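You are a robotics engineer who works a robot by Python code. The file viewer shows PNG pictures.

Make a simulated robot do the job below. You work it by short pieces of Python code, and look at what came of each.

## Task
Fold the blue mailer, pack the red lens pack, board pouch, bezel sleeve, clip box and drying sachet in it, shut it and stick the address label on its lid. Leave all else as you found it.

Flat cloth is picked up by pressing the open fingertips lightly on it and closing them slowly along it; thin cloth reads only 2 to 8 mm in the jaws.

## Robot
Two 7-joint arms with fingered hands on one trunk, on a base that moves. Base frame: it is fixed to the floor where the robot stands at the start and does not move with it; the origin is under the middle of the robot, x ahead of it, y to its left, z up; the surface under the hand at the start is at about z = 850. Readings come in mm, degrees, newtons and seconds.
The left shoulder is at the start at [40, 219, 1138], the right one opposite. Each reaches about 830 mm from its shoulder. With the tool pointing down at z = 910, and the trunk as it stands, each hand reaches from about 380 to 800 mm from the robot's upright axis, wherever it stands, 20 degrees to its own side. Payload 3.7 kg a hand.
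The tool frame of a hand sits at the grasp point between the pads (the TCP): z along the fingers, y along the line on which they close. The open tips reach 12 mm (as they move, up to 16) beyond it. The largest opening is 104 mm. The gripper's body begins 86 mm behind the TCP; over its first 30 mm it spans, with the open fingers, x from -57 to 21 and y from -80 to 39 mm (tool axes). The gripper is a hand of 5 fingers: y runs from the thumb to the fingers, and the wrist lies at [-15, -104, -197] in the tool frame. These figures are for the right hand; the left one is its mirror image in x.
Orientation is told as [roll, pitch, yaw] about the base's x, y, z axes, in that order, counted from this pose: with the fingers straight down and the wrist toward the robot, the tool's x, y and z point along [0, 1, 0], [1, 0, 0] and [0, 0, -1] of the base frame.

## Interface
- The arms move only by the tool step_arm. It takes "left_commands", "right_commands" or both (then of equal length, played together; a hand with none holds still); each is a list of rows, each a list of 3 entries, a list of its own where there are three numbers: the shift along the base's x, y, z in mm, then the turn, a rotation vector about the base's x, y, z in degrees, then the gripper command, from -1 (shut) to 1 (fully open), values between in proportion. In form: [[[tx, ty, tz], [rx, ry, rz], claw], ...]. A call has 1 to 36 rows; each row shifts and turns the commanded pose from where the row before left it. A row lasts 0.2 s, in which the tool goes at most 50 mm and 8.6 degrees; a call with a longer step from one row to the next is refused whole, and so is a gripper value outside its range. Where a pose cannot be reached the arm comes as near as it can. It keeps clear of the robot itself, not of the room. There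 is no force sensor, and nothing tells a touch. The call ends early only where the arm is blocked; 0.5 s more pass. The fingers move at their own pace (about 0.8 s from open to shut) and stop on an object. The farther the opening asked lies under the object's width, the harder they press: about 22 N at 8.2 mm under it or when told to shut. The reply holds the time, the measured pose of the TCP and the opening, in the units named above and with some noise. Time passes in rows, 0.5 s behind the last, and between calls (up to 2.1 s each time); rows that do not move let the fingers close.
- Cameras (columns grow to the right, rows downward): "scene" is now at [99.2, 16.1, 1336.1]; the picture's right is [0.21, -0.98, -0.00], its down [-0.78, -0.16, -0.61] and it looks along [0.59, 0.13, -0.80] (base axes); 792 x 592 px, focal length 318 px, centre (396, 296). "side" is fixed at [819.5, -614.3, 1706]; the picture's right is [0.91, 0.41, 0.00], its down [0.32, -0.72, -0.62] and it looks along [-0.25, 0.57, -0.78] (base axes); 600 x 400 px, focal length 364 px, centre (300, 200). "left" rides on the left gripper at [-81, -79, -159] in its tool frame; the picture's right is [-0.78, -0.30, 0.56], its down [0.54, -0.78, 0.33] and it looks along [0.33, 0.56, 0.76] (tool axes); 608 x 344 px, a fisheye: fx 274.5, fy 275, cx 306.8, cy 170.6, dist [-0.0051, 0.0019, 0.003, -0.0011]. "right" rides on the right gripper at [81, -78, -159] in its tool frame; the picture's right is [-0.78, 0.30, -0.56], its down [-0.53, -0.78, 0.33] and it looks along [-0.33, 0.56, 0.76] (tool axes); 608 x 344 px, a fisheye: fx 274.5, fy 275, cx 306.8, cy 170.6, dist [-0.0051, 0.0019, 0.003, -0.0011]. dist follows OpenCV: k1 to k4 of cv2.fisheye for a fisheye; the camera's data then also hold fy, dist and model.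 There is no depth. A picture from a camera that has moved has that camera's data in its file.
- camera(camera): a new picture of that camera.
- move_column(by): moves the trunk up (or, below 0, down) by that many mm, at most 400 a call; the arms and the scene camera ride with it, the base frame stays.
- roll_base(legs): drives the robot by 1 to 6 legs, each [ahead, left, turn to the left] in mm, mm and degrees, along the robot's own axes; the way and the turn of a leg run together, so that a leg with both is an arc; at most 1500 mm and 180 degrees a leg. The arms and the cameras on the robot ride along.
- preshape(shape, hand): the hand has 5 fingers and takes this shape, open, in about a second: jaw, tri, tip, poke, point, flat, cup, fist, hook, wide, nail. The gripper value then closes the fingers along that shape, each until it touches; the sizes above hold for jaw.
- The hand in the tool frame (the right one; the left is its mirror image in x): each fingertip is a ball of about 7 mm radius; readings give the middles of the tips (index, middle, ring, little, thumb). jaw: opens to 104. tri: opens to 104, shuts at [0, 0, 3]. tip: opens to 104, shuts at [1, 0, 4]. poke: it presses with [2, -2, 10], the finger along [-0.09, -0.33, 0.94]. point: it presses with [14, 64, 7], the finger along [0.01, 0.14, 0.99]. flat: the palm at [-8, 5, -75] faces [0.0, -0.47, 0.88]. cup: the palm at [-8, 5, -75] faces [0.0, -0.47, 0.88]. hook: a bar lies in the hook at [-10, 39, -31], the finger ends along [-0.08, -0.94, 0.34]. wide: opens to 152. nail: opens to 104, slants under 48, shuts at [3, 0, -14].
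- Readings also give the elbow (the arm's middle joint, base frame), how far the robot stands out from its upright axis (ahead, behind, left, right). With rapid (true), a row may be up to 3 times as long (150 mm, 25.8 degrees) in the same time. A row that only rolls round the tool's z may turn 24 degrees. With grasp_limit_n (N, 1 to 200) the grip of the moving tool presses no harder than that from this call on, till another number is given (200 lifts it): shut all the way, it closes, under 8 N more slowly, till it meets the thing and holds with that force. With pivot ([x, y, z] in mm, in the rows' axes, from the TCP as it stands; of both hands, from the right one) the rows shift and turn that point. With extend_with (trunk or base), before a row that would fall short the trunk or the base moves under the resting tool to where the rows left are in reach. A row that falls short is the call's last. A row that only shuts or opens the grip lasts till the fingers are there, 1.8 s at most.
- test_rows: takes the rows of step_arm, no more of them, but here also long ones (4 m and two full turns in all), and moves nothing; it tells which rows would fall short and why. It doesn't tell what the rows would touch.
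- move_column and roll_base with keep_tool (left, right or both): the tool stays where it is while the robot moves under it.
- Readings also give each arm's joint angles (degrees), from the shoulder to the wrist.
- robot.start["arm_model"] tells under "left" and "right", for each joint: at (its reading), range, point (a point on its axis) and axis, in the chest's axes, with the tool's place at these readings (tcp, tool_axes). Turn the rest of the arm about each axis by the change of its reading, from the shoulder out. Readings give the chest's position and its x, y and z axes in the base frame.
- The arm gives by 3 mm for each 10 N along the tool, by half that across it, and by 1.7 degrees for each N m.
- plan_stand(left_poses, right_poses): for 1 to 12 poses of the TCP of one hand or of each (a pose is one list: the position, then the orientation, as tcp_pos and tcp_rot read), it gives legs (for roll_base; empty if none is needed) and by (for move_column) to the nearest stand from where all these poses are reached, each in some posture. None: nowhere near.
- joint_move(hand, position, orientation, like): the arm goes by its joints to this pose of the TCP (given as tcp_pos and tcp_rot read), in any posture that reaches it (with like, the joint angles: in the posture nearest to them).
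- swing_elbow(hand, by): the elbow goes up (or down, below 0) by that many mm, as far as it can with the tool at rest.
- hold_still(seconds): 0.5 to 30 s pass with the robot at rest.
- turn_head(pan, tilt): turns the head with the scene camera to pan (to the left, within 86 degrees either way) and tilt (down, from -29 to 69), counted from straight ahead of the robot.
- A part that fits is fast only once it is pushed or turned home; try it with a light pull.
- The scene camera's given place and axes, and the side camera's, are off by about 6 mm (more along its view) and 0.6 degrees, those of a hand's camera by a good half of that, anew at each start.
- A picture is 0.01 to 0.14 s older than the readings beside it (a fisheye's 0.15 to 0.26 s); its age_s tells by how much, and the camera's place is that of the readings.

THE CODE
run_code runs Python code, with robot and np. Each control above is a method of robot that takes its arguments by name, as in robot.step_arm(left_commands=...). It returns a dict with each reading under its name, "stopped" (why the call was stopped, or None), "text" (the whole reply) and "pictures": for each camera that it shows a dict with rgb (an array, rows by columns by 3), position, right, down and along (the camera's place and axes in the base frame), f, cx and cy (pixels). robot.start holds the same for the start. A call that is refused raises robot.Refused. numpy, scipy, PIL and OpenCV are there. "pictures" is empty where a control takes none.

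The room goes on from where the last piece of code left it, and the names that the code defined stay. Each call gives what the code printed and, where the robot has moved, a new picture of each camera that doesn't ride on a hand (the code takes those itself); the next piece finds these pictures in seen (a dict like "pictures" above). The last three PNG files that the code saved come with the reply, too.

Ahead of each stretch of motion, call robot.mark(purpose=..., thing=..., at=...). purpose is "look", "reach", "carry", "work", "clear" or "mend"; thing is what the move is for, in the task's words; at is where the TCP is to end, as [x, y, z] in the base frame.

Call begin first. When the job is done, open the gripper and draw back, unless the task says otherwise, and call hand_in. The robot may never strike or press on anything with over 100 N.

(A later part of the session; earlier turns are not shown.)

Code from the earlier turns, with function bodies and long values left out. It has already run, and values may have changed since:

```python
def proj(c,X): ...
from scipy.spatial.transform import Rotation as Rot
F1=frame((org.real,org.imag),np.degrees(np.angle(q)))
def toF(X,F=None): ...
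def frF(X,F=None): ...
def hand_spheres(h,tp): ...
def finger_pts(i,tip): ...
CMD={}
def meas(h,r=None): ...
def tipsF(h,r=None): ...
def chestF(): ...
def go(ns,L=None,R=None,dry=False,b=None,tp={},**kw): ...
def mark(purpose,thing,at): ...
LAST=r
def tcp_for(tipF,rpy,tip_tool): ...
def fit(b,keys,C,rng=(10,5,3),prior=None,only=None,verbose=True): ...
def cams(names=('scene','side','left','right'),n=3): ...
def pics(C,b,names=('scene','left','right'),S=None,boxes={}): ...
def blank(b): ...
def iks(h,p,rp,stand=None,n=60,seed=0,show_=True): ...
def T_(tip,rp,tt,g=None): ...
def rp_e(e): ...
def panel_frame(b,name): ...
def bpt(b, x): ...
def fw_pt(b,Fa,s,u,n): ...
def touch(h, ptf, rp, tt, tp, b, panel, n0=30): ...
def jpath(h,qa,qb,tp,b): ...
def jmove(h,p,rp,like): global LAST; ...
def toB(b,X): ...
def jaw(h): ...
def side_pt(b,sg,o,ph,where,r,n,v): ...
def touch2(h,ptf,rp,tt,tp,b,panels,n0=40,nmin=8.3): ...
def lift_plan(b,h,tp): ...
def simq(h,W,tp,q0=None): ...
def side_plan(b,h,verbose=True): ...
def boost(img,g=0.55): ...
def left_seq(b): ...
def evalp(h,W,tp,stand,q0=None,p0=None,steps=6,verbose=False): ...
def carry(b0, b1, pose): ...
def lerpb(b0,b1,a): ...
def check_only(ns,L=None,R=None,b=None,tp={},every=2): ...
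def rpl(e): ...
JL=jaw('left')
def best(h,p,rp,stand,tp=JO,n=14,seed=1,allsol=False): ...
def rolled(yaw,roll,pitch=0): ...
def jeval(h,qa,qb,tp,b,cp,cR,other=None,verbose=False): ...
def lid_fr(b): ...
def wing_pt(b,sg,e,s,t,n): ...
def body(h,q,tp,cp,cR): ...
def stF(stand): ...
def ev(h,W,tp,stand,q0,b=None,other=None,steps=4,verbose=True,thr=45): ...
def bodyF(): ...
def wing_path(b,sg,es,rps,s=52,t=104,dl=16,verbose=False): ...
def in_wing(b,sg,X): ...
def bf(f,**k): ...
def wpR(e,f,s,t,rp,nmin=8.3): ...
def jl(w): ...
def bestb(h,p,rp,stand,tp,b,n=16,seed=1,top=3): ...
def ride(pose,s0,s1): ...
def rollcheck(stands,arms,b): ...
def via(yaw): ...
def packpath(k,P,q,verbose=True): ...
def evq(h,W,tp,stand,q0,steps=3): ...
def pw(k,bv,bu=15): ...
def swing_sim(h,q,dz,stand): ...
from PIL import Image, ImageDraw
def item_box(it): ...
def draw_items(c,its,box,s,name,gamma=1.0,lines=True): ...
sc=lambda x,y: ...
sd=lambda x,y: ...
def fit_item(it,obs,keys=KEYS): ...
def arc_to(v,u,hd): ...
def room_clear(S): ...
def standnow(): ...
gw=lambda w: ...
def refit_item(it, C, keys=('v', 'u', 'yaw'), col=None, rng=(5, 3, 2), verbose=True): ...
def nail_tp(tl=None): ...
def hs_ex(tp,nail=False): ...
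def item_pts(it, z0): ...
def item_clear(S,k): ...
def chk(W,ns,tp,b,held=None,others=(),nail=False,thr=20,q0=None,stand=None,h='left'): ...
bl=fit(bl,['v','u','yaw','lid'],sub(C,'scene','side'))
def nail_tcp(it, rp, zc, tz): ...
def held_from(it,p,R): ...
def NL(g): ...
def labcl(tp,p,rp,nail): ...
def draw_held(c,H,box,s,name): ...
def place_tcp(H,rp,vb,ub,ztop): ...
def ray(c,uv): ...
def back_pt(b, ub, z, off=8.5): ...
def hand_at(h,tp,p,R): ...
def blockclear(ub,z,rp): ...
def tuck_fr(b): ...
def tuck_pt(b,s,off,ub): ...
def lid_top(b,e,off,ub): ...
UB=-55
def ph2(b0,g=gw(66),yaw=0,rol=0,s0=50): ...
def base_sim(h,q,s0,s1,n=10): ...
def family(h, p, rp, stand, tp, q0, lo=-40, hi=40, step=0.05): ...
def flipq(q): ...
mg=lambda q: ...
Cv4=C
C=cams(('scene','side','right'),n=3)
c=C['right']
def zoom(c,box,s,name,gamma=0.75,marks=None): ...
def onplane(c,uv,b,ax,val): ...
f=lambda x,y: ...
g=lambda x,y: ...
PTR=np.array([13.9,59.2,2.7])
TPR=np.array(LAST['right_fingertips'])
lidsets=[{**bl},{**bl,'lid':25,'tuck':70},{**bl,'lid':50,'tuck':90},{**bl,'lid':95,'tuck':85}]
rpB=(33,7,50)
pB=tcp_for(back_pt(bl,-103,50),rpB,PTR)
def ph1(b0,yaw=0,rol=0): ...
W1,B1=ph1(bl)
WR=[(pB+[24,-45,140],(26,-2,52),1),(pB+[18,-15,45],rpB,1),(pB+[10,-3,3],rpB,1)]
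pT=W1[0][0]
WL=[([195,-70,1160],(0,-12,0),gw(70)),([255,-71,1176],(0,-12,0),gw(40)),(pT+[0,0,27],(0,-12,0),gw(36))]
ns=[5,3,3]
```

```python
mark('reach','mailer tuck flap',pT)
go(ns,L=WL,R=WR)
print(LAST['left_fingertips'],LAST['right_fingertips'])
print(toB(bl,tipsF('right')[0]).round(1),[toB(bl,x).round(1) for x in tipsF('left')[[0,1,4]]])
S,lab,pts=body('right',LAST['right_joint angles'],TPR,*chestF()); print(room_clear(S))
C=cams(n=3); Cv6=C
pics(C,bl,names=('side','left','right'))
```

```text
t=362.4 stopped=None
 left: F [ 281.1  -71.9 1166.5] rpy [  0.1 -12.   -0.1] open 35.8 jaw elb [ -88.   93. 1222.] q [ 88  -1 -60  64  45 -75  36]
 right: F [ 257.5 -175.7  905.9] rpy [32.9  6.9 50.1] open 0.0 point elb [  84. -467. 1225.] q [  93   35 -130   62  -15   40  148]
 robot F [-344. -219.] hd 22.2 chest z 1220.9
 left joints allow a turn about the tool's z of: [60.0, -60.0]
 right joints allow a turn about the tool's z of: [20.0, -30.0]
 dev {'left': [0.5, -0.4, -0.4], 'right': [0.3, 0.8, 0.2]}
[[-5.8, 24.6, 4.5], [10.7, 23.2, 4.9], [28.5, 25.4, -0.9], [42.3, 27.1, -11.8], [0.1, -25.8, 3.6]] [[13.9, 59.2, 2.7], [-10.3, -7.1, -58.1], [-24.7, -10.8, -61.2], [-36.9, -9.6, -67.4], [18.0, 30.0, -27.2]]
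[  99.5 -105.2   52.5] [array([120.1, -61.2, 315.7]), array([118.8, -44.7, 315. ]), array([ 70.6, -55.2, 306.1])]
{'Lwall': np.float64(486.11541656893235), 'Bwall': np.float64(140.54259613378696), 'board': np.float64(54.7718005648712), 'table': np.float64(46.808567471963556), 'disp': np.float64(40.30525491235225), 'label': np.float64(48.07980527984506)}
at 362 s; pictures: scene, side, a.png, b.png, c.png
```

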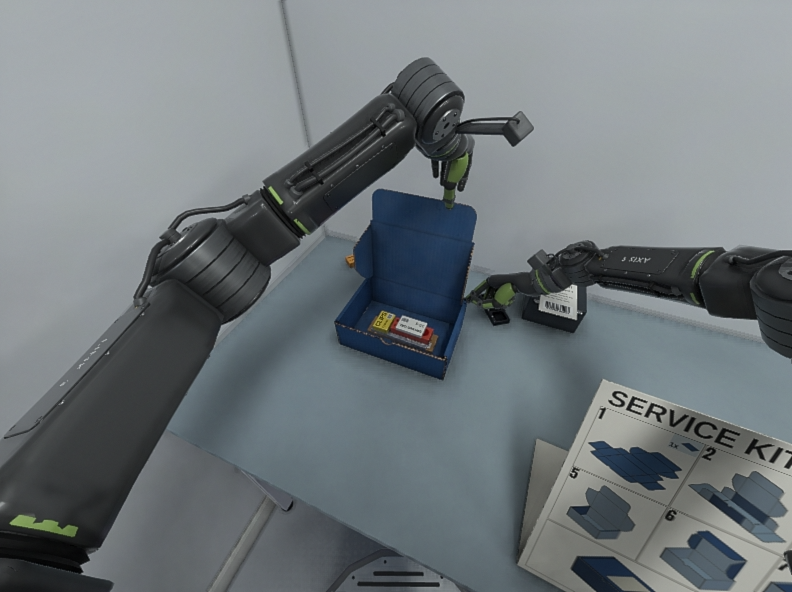

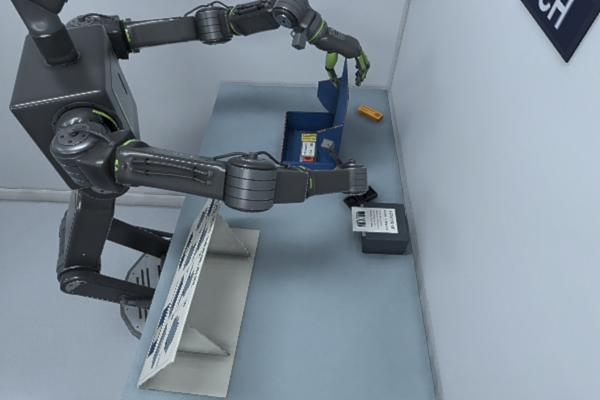

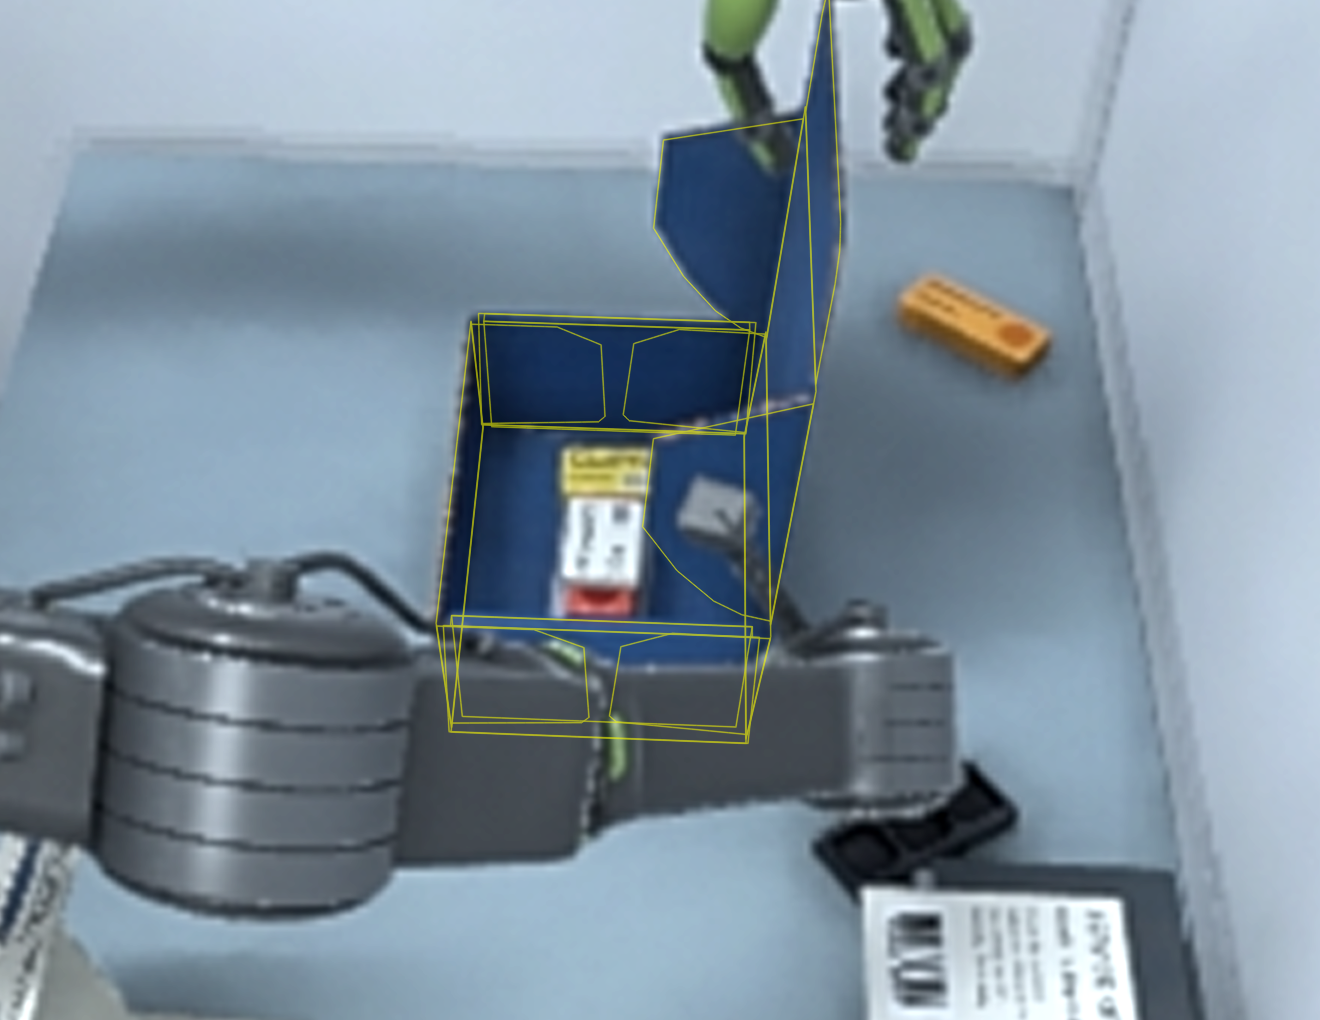

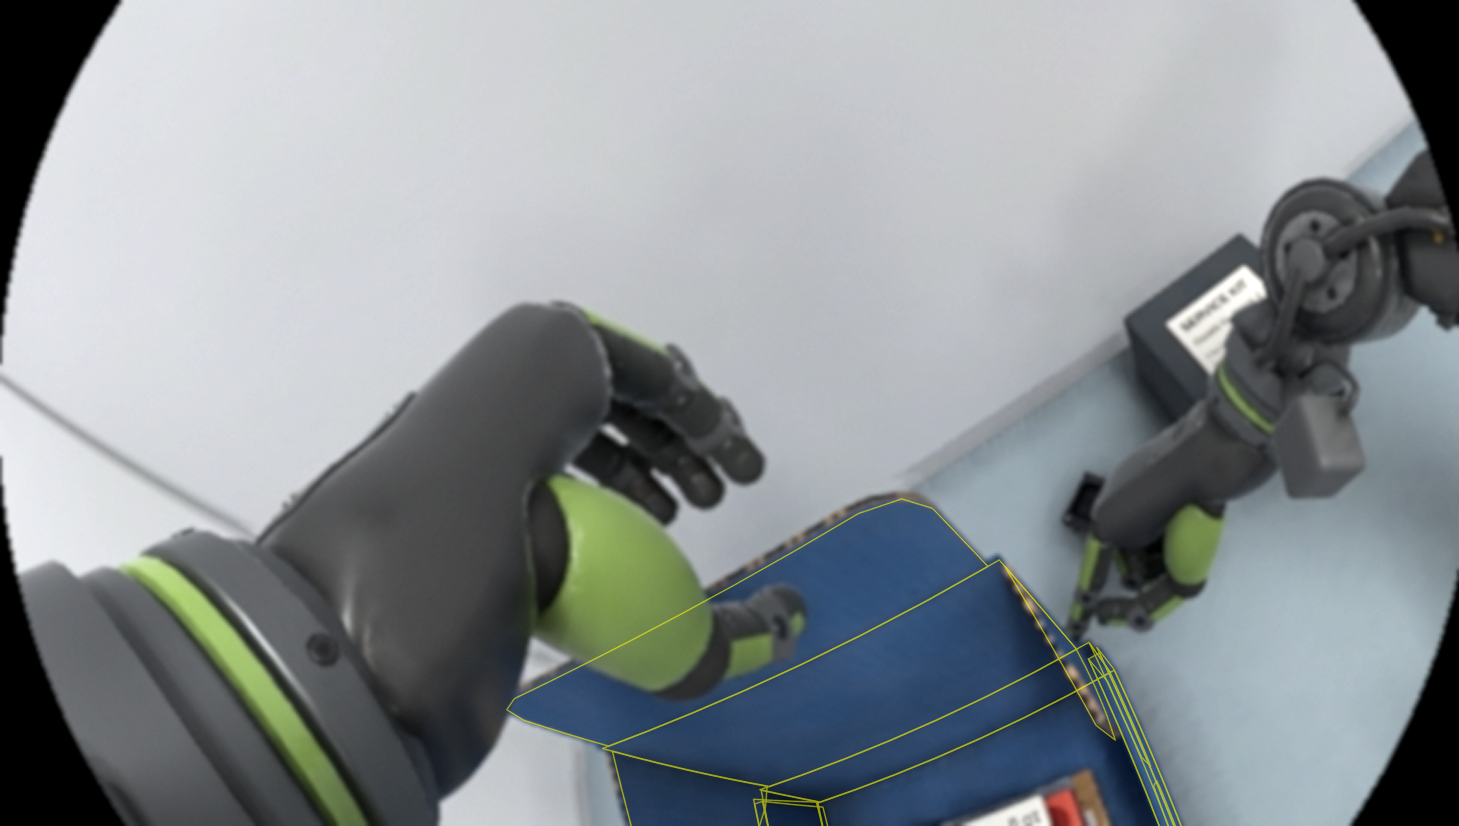

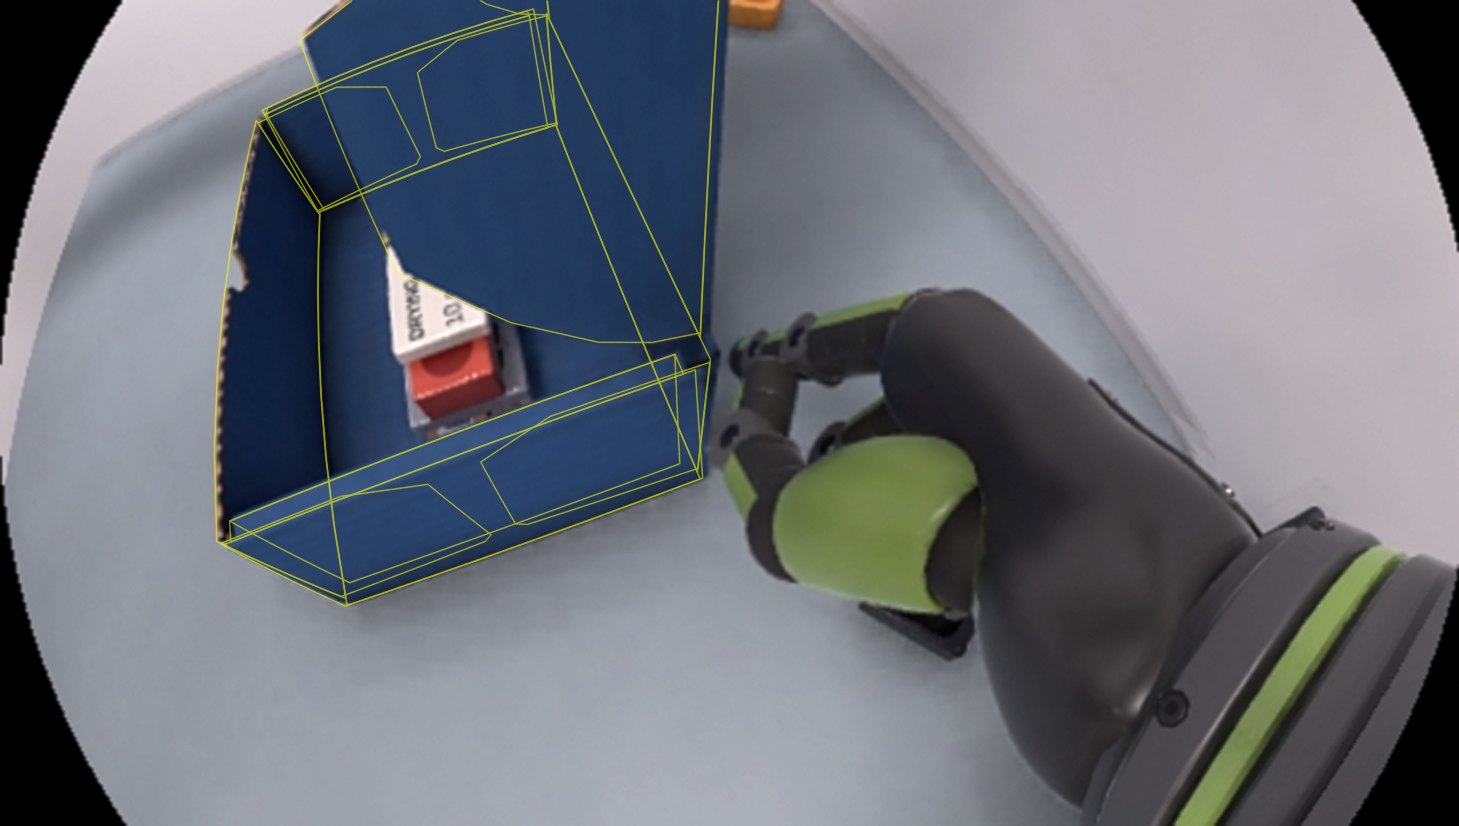

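```python
def tri2(obs):
    A=np.zeros((3,3));b=np.zeros(3); L=[]
    for c,uv in obs:
        d=ray(c,*uv); o=np.array(c['position']); P=np.eye(3)-np.outer(d,d); A+=P; b+=P@o; L.append((P,o))
    X=np.linalg.solve(A,b); return toF(X),[round(np.linalg.norm(P@(X-o)),1) for P,o in L]
zoom(C['left'],(420,210,530,290),12,'a.png',marks=list(tipsF('right')[[0,4]]))
zoom(C['right'],(270,110,380,250),7,'b.png',marks=list(tipsF('right')[[0,4]]))
zoom(C['scene'],(440,260,540,330),12,'c.png',marks=list(tipsF('right')[[0,4]]))
X,e=tri2([(C['left'],(1140/2.4,622/2.4)),(C['right'],(728/2.4,437/2.4))]); print(toB(bl,X).round(1),e)
p,R=meas('right'); print('tool',((X-p)@R).round(1), finger_pts(4,TPR[4]))
```

```text
[  75.4 -147.7   90. ] [np.float64(0.5), np.float64(0.5)]
tool [ 23.6   6.9 -28.4] [array([  3., -30., -92.]), array([ 10.5       , -16.30848095, -44.49955467]), array([ 18. ,  30. , -27.2])]
at 362 s; pictures: a.png, b.png, c.png
```

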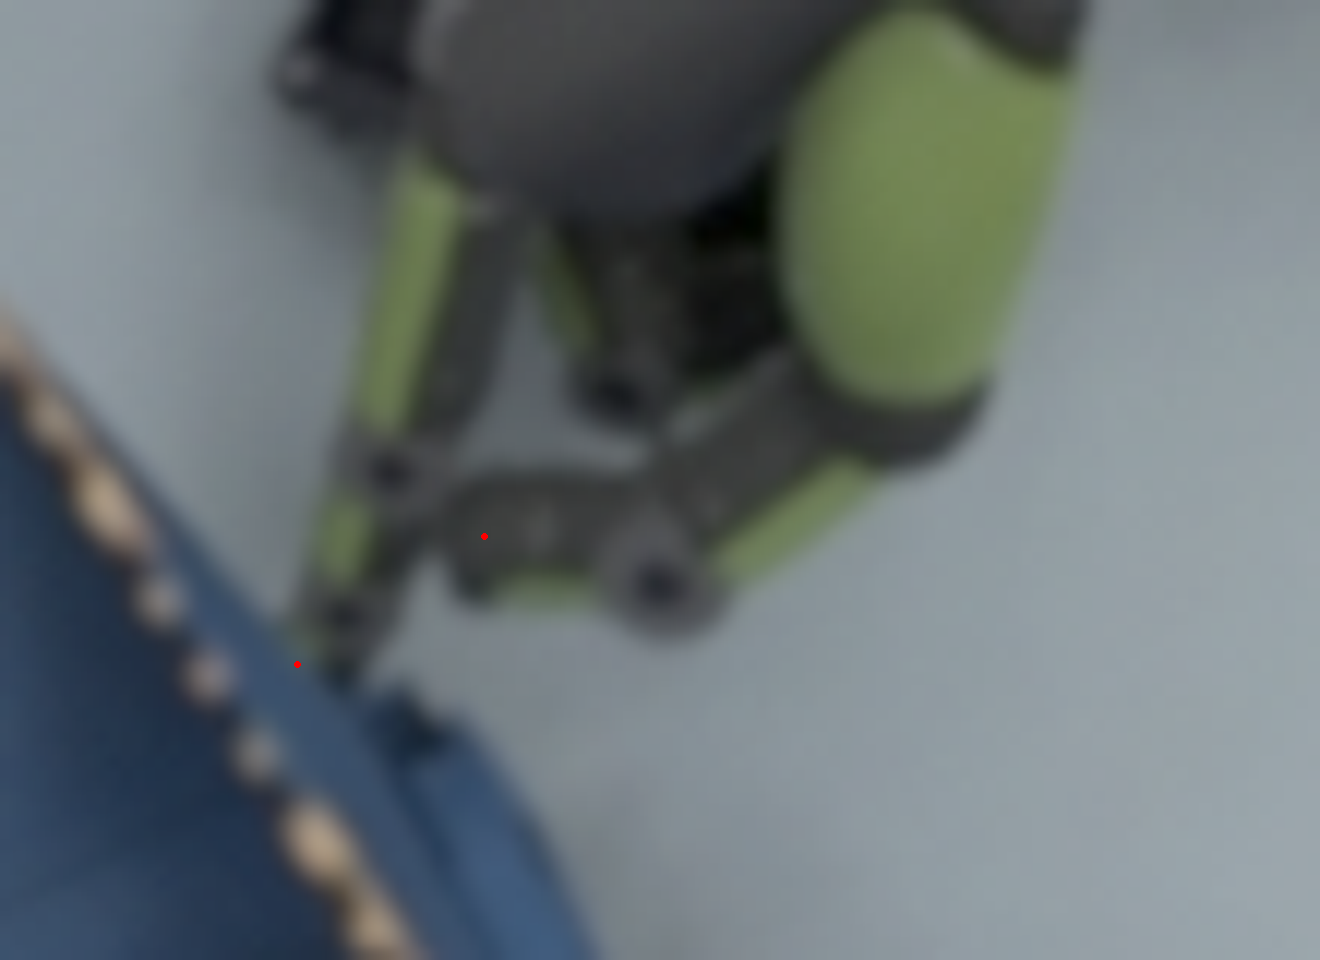

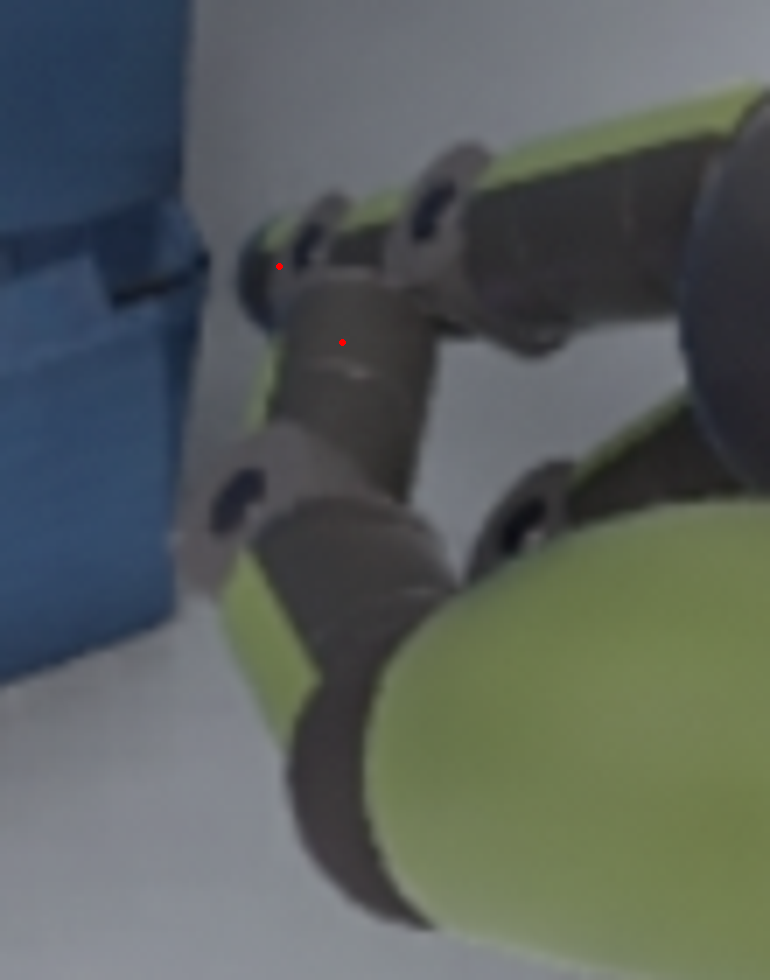

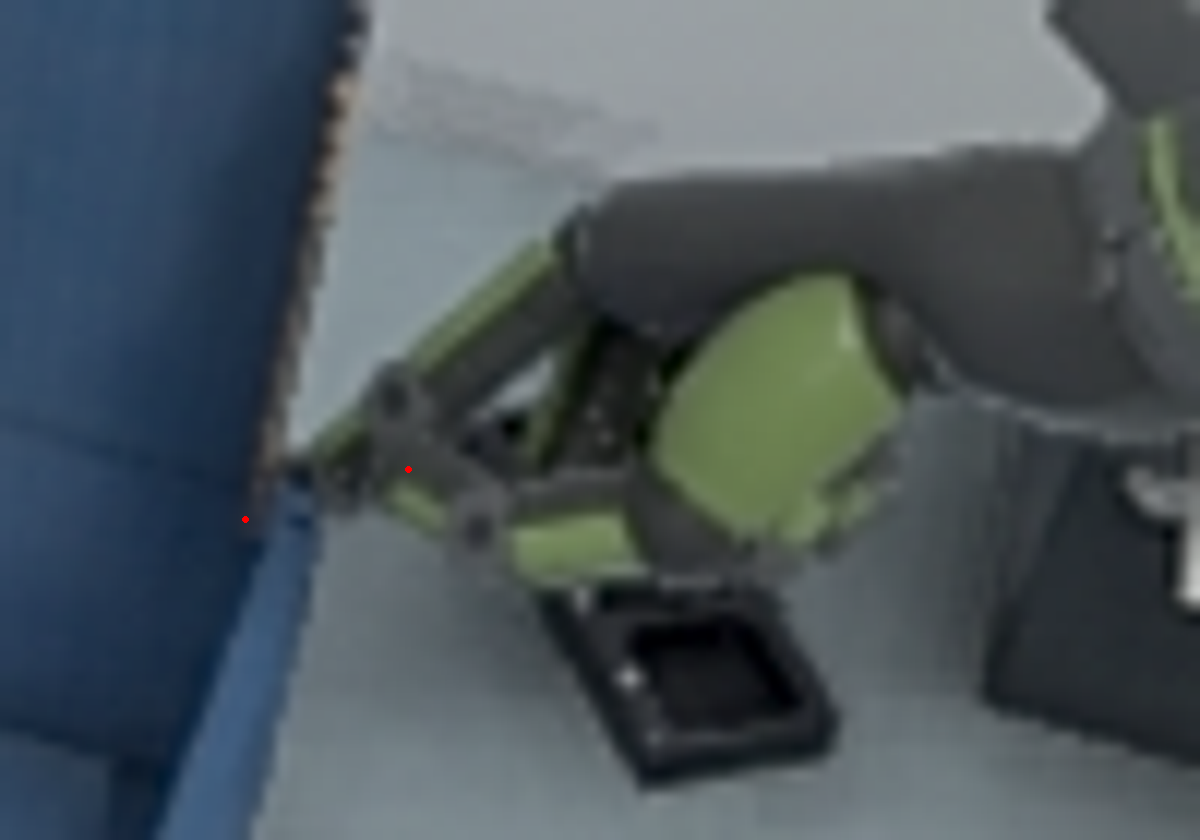

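```python
pB2=CMD['right'][0]+[-9.3,2.5,-2]
W1,B1=ph1(bl); pT=W1[0][0]+[0.5,0,0]
go([3,1,3],L=[(pT,(0,-12,0),gw(22)),(pT,(0,-12,0),-1),(pT,(0,-12,0),-1)],R=[(pB2,rpB,1),(pB2,rpB,1),(pB2,rpB,1)])
print(LAST['left_fingertips'],LAST['right_fingertips'][0])
print(toB(bl,tipsF('right')[0]).round(1),[toB(bl,x).round(1) for x in tipsF('left')[[0,1,4]]])
C=cams(n=2)
pics(C,bl,names=('scene','left','right'),boxes={'scene':(320,130,560,390)})
```

```text
t=365.9 stopped=None
 left: F [ 279.6  -72.9 1143.1] rpy [  0.2 -12.   -0.3] open 0.0 jaw elb [ -91.   97. 1202.] q [ 85   0 -61  67  43 -74  37]
 right: F [ 248.2 -174.   904. ] rpy [32.8  6.9 50. ] open 0.0 point elb [  84. -474. 1229.] q [  94   36 -131   65  -15   38  148]
 robot F [-344. -219.] hd 22.2 chest z 1220.9
 left joints allow a turn about the tool's z of: [60.0, -60.0]
 right joints allow a turn about the tool's z of: [20.0, -40.0]
 dev {'left': [-1.5, -1.4, 3.2], 'right': [0.3, -0.1, 0.3]}
[[-1.3, 5.0, 4.3], [10.7, 4.8, 3.6], [27.4, 4.0, -1.4], [42.7, 2.6, -12.7], [-0.1, -6.8, 2.6]] [13.7, 62.4, 0.0]
[  93.8 -102.    52.4] [array([ 99.4, -57.7, 288.4]), array([ 99.1, -45.7, 289.1]), array([ 87.5, -56.5, 287.6])]
at 366 s; pictures: scene, side, a.png, b.png, c.png
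```

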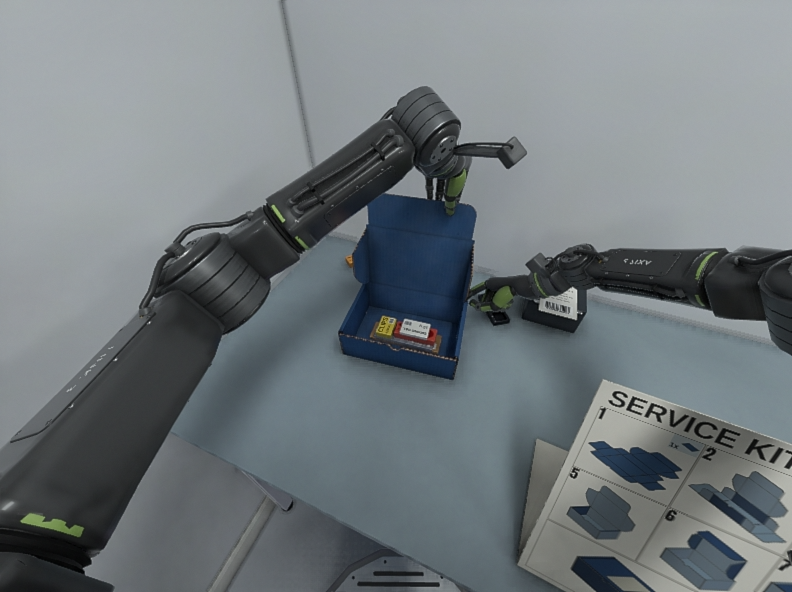

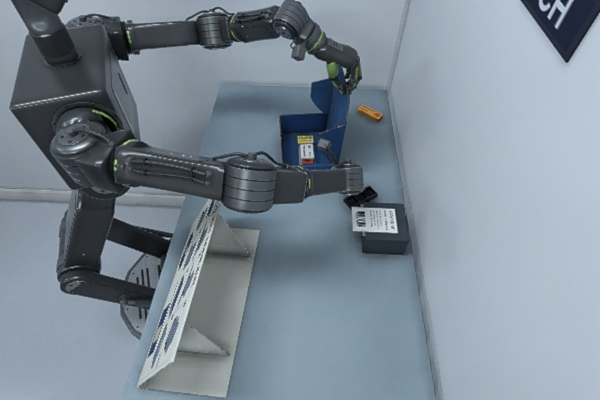

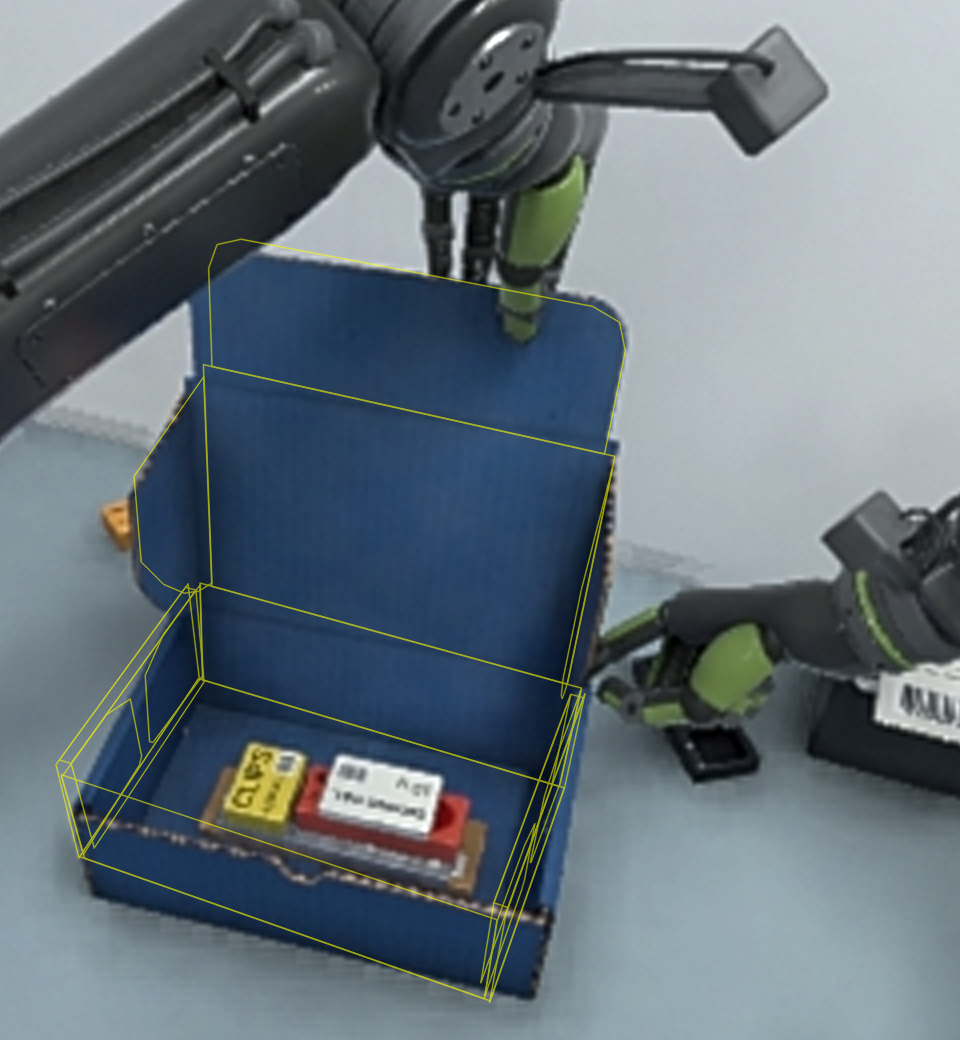

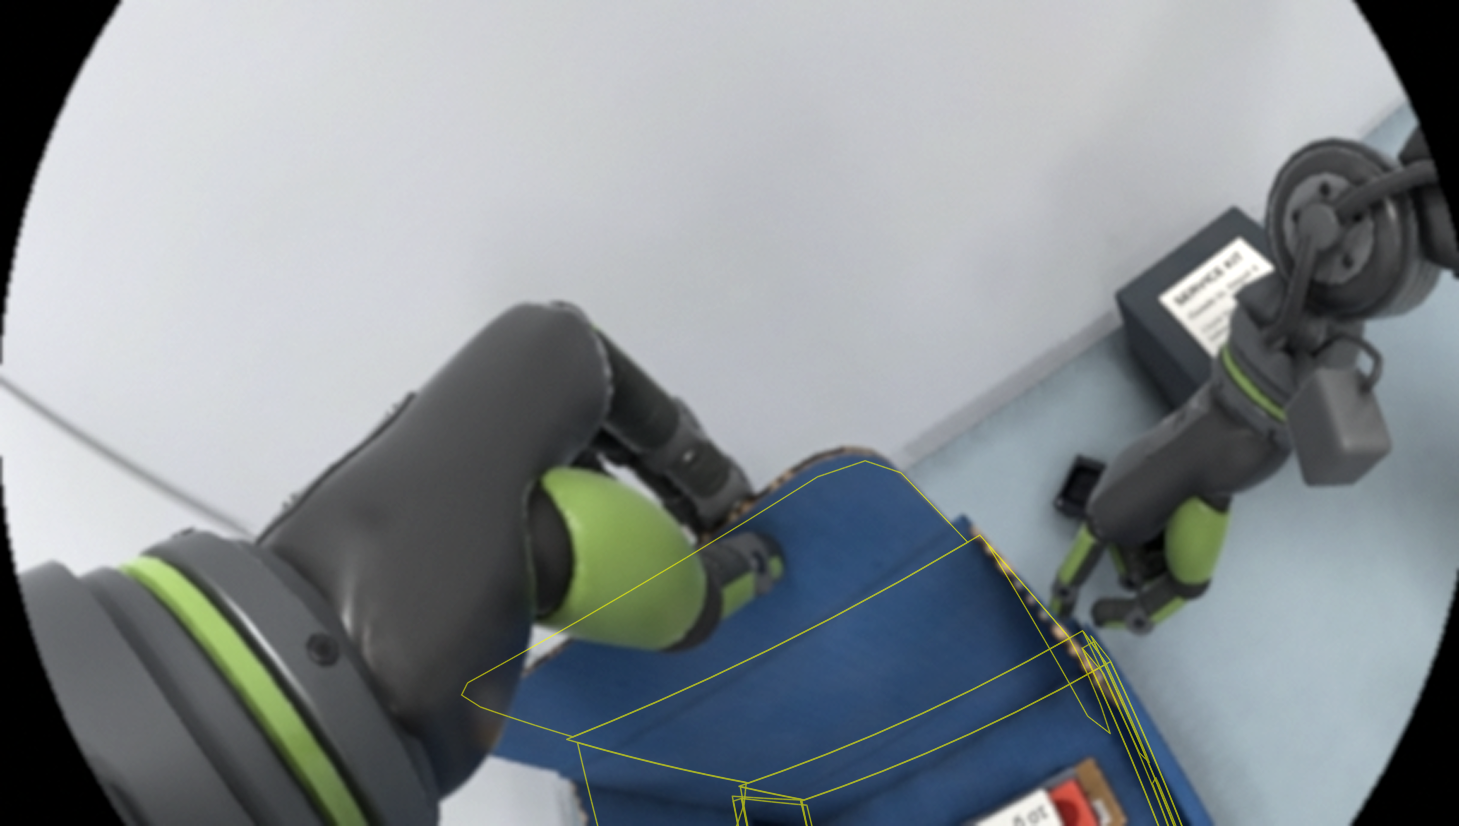

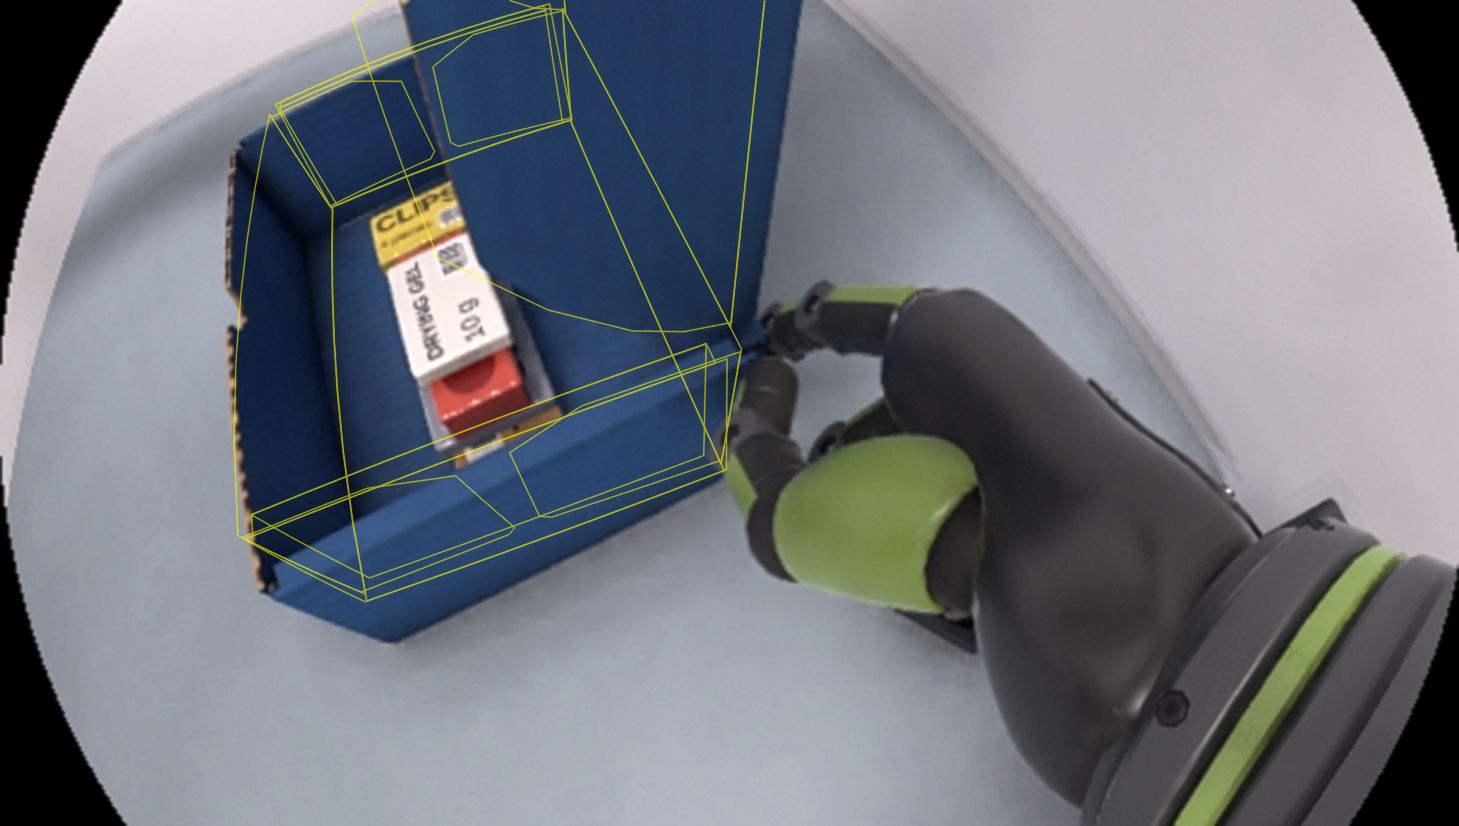

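```python
C=cams(n=3); Cv7=C
b0={**bl,'v':182,'u':-33,'yaw':9}
b1=fit(b0,('v','u','yaw'),{k:C[k] for k in('scene','side','right')},rng=(14,8,4))
b1=fit(b1,('v','u','yaw','B','lid','tuck','F'),C,rng=(5,3,2))
pics(C,b1,names=('scene','left','right'),boxes={'scene':(320,130,560,390)})
print(toB(b1,tipsF('right')[0]).round(1),toB(b1,tipsF('right')[4]).round(1),[toB(b1,x).round(1) for x in tipsF('left')])
print(toB(b1,tuck_pt(b1,61,0,-45)))
```

```text
fit {'v': (180.5, 0.1), 'u': (-28.2, 0.1), 'yaw': (7.1, 0.1)} n [395, 266, 167] rms 0.77
fit {'v': (178.7, 0.3), 'u': (-27.9, 0.1), 'yaw': (7.1, 0.1), 'B': (83.0, 0.3), 'lid': (4.1, 0.6), 'tuck': (0.4, 0.9), 'F': (88.7, 0.3)} n [352, 249, 83, 176] rms 0.64
[  89.1 -102.4   52.4] [  75.4 -130.4   81.3] [array([100.1, -59.1, 288.4]), array([101.3, -47.2, 289.1]), array([101.7, -30.4, 293.9]), array([ 99.9, -14.8, 304.7]), array([ 88.5, -56.4, 287.6])]
[ 96.00718073 -45.         284.67910038]
at 366 s; pictures: a.png, b.png, c.png
```

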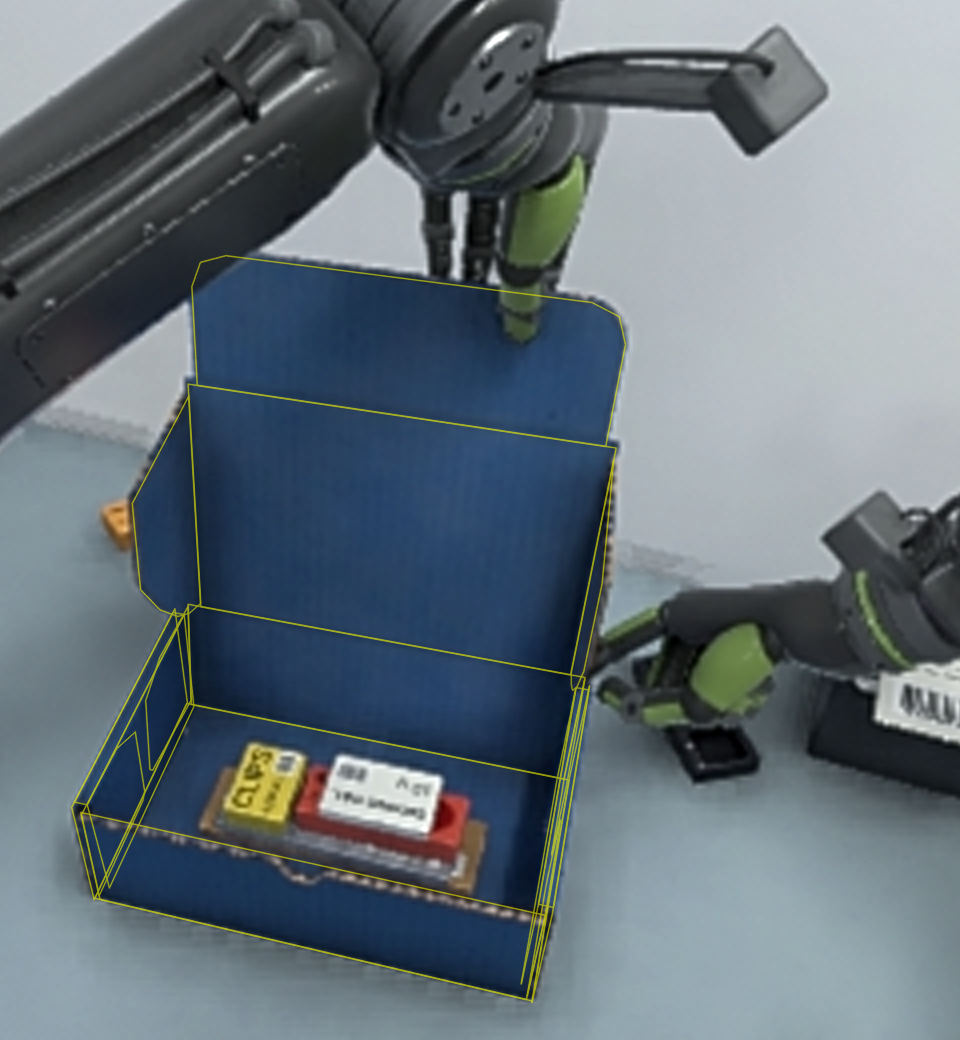

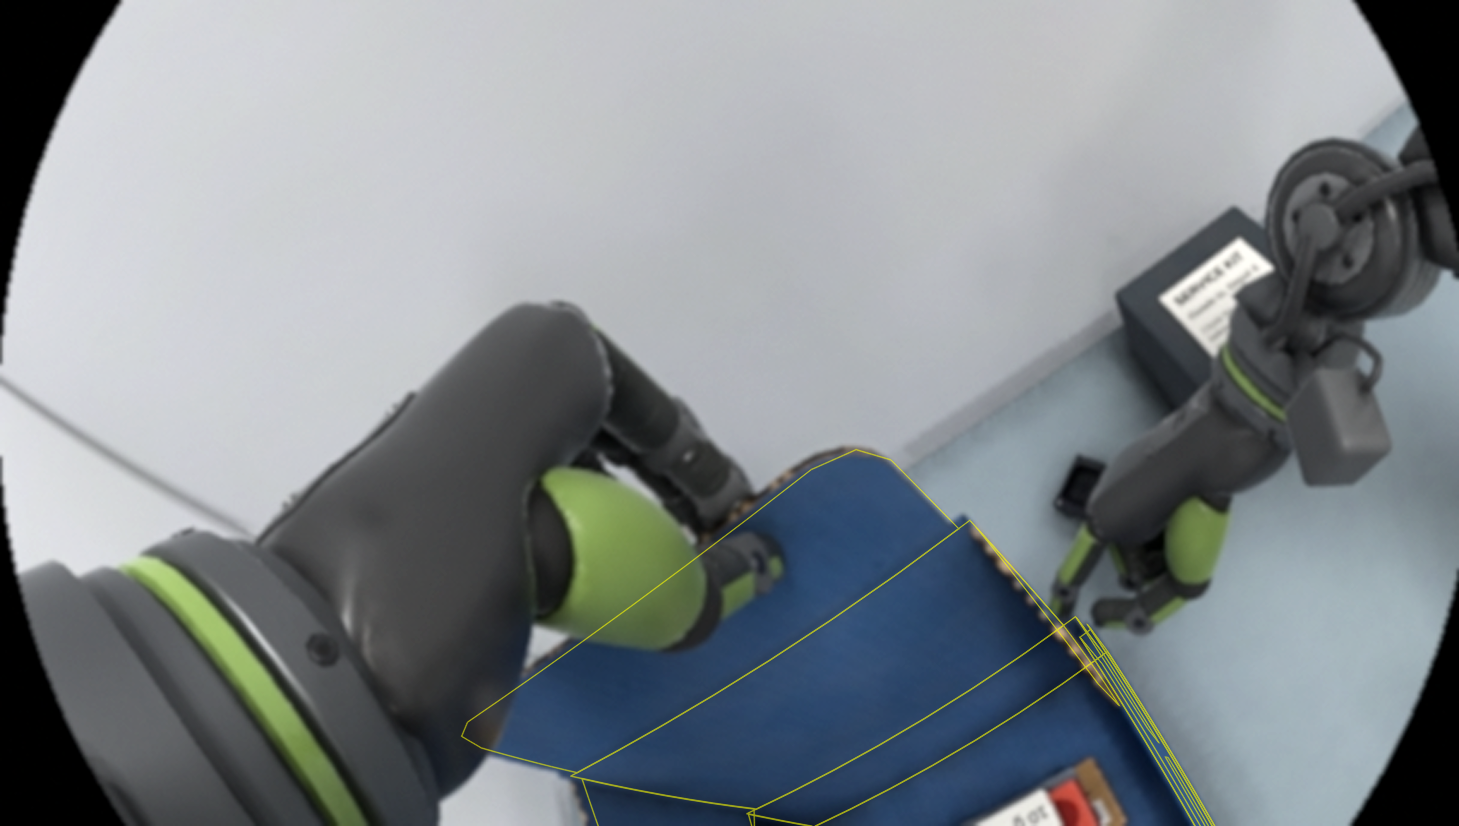

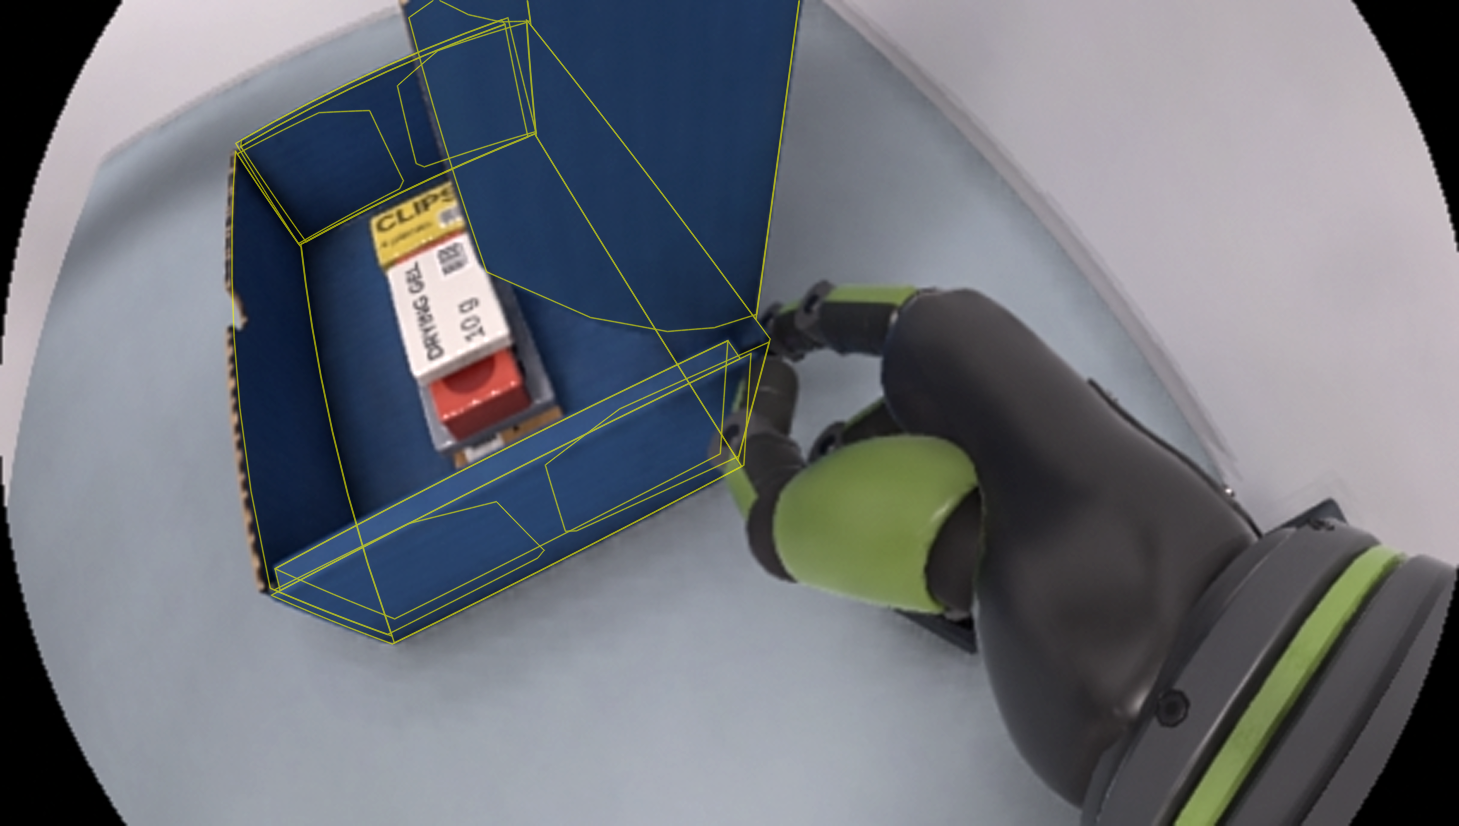

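```python
bl={**b1,'v':179.4,'B':84,'lid':3.2,'tuck':0,'F':86.8}
pc0,Rc0=CMD['left']; TP=np.array([-0.7,-0.9,3.5]); P0=pc0+Rc0@TP
yb=Rot.from_euler('z',bl['yaw'],degrees=True).apply([0,1,0])
def fold_wp(dl,th,dp,g=-1):
    b={**bl,'lid':bl['lid']+dl,'tuck':th}; P=P0+tuck_pt(b,64.5,0,-57)-tuck_pt(bl,64.5,0,-57)
    R=Rot.from_rotvec(np.radians(dp)*yb).as_matrix()@Rc0
    return (P-R@TP,R,g)
FP=[(1.5,15,-10),(4,32,-23),(6.5,50,-36),(8.5,66,-44),(10.5,82,-50)]
Wf=[fold_wp(*x) for x in FP]
chk(Wf,[2,2,2,2,2],JL,None,thr=30)
mark('work','mailer tuck flap',Wf[-1][0])
go([2,2,2],L=Wf[:3])
print(LAST['left_fingertips'],LAST['right_fingertips'][0])
C=cams(n=2)
b1=fit({**bl,'lid':bl['lid']+7,'tuck':47},('v','u','yaw','B','lid','tuck'),C,rng=(8,5,3))
pics(C,b1,names=('scene','left','right'),boxes={'scene':(320,130,560,390)})
print(toB(b1,tipsF('right')[0]).round(1))
```

```text
[ 258  -74 1138] [  1 -22   0] q [ 80   7 -64  83  32 -72  47] elb [-104  131 1174] step [12  5] {}
  [ 231  -78 1129] [  3 -35  -1] q [ 73  13 -68  99  14 -70  57] elb [-127  158 1137] step [15  7] {}
  [ 208  -81 1113] [  6 -48  -3] q [ 65  17 -73 109  -8 -68  66] elb [-153  170 1095] step [15  6] {}
  [ 193  -82 1094] [  9 -55  -5] q [ 58  19 -76 111 -25 -65  72] elb [-174  172 1065] step [12  4] {}
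  [ 184  -84 1074] [ 11 -61  -7] q [ 53  19 -78 110 -39 -63  79] elb [-192  170 1041] step [11  3] {}
t=367.6 stopped=None
 left: F [ 204.5  -78.4 1123.7] rpy [  6.4 -48.4  -3. ] open 0.0 jaw elb [-157.  170. 1097.] q [ 65  17 -72 110  -8 -69  65]
 right: F [ 249.4 -172.4  903.5] rpy [32.9  6.9 49.8] open 0.0 point elb [  84. -474. 1226.] q [  94   36 -131   64  -15   38  148]
 robot F [-344. -219.] hd 22.2 chest z 1220.1
 left joints allow a turn about the tool's z of: [80.0, -80.0]
 dev {'left': [-3.2, 2.3, 10.7], 'right': [1.5, 1.5, -0.2]}
[[-11.1, 5.3, 3.4], [10.0, 4.6, 3.4], [27.6, 3.4, 0.0], [42.7, 2.6, -12.7], [-2.2, -5.8, 1.8]] [13.1, 63.4, -0.4]
fit {'v': (181.8, 0.2), 'u': (-28.0, 0.1), 'yaw': (6.6, 0.1), 'B': (84.7, 0.3), 'lid': (17.3, 0.5), 'tuck': (26.6, 0.5)} n [184, 247, 96, 155] rms 0.72
[ 89.7 -99.7  51.8]
at 368 s; pictures: scene, side, a.png, b.png, c.png
```

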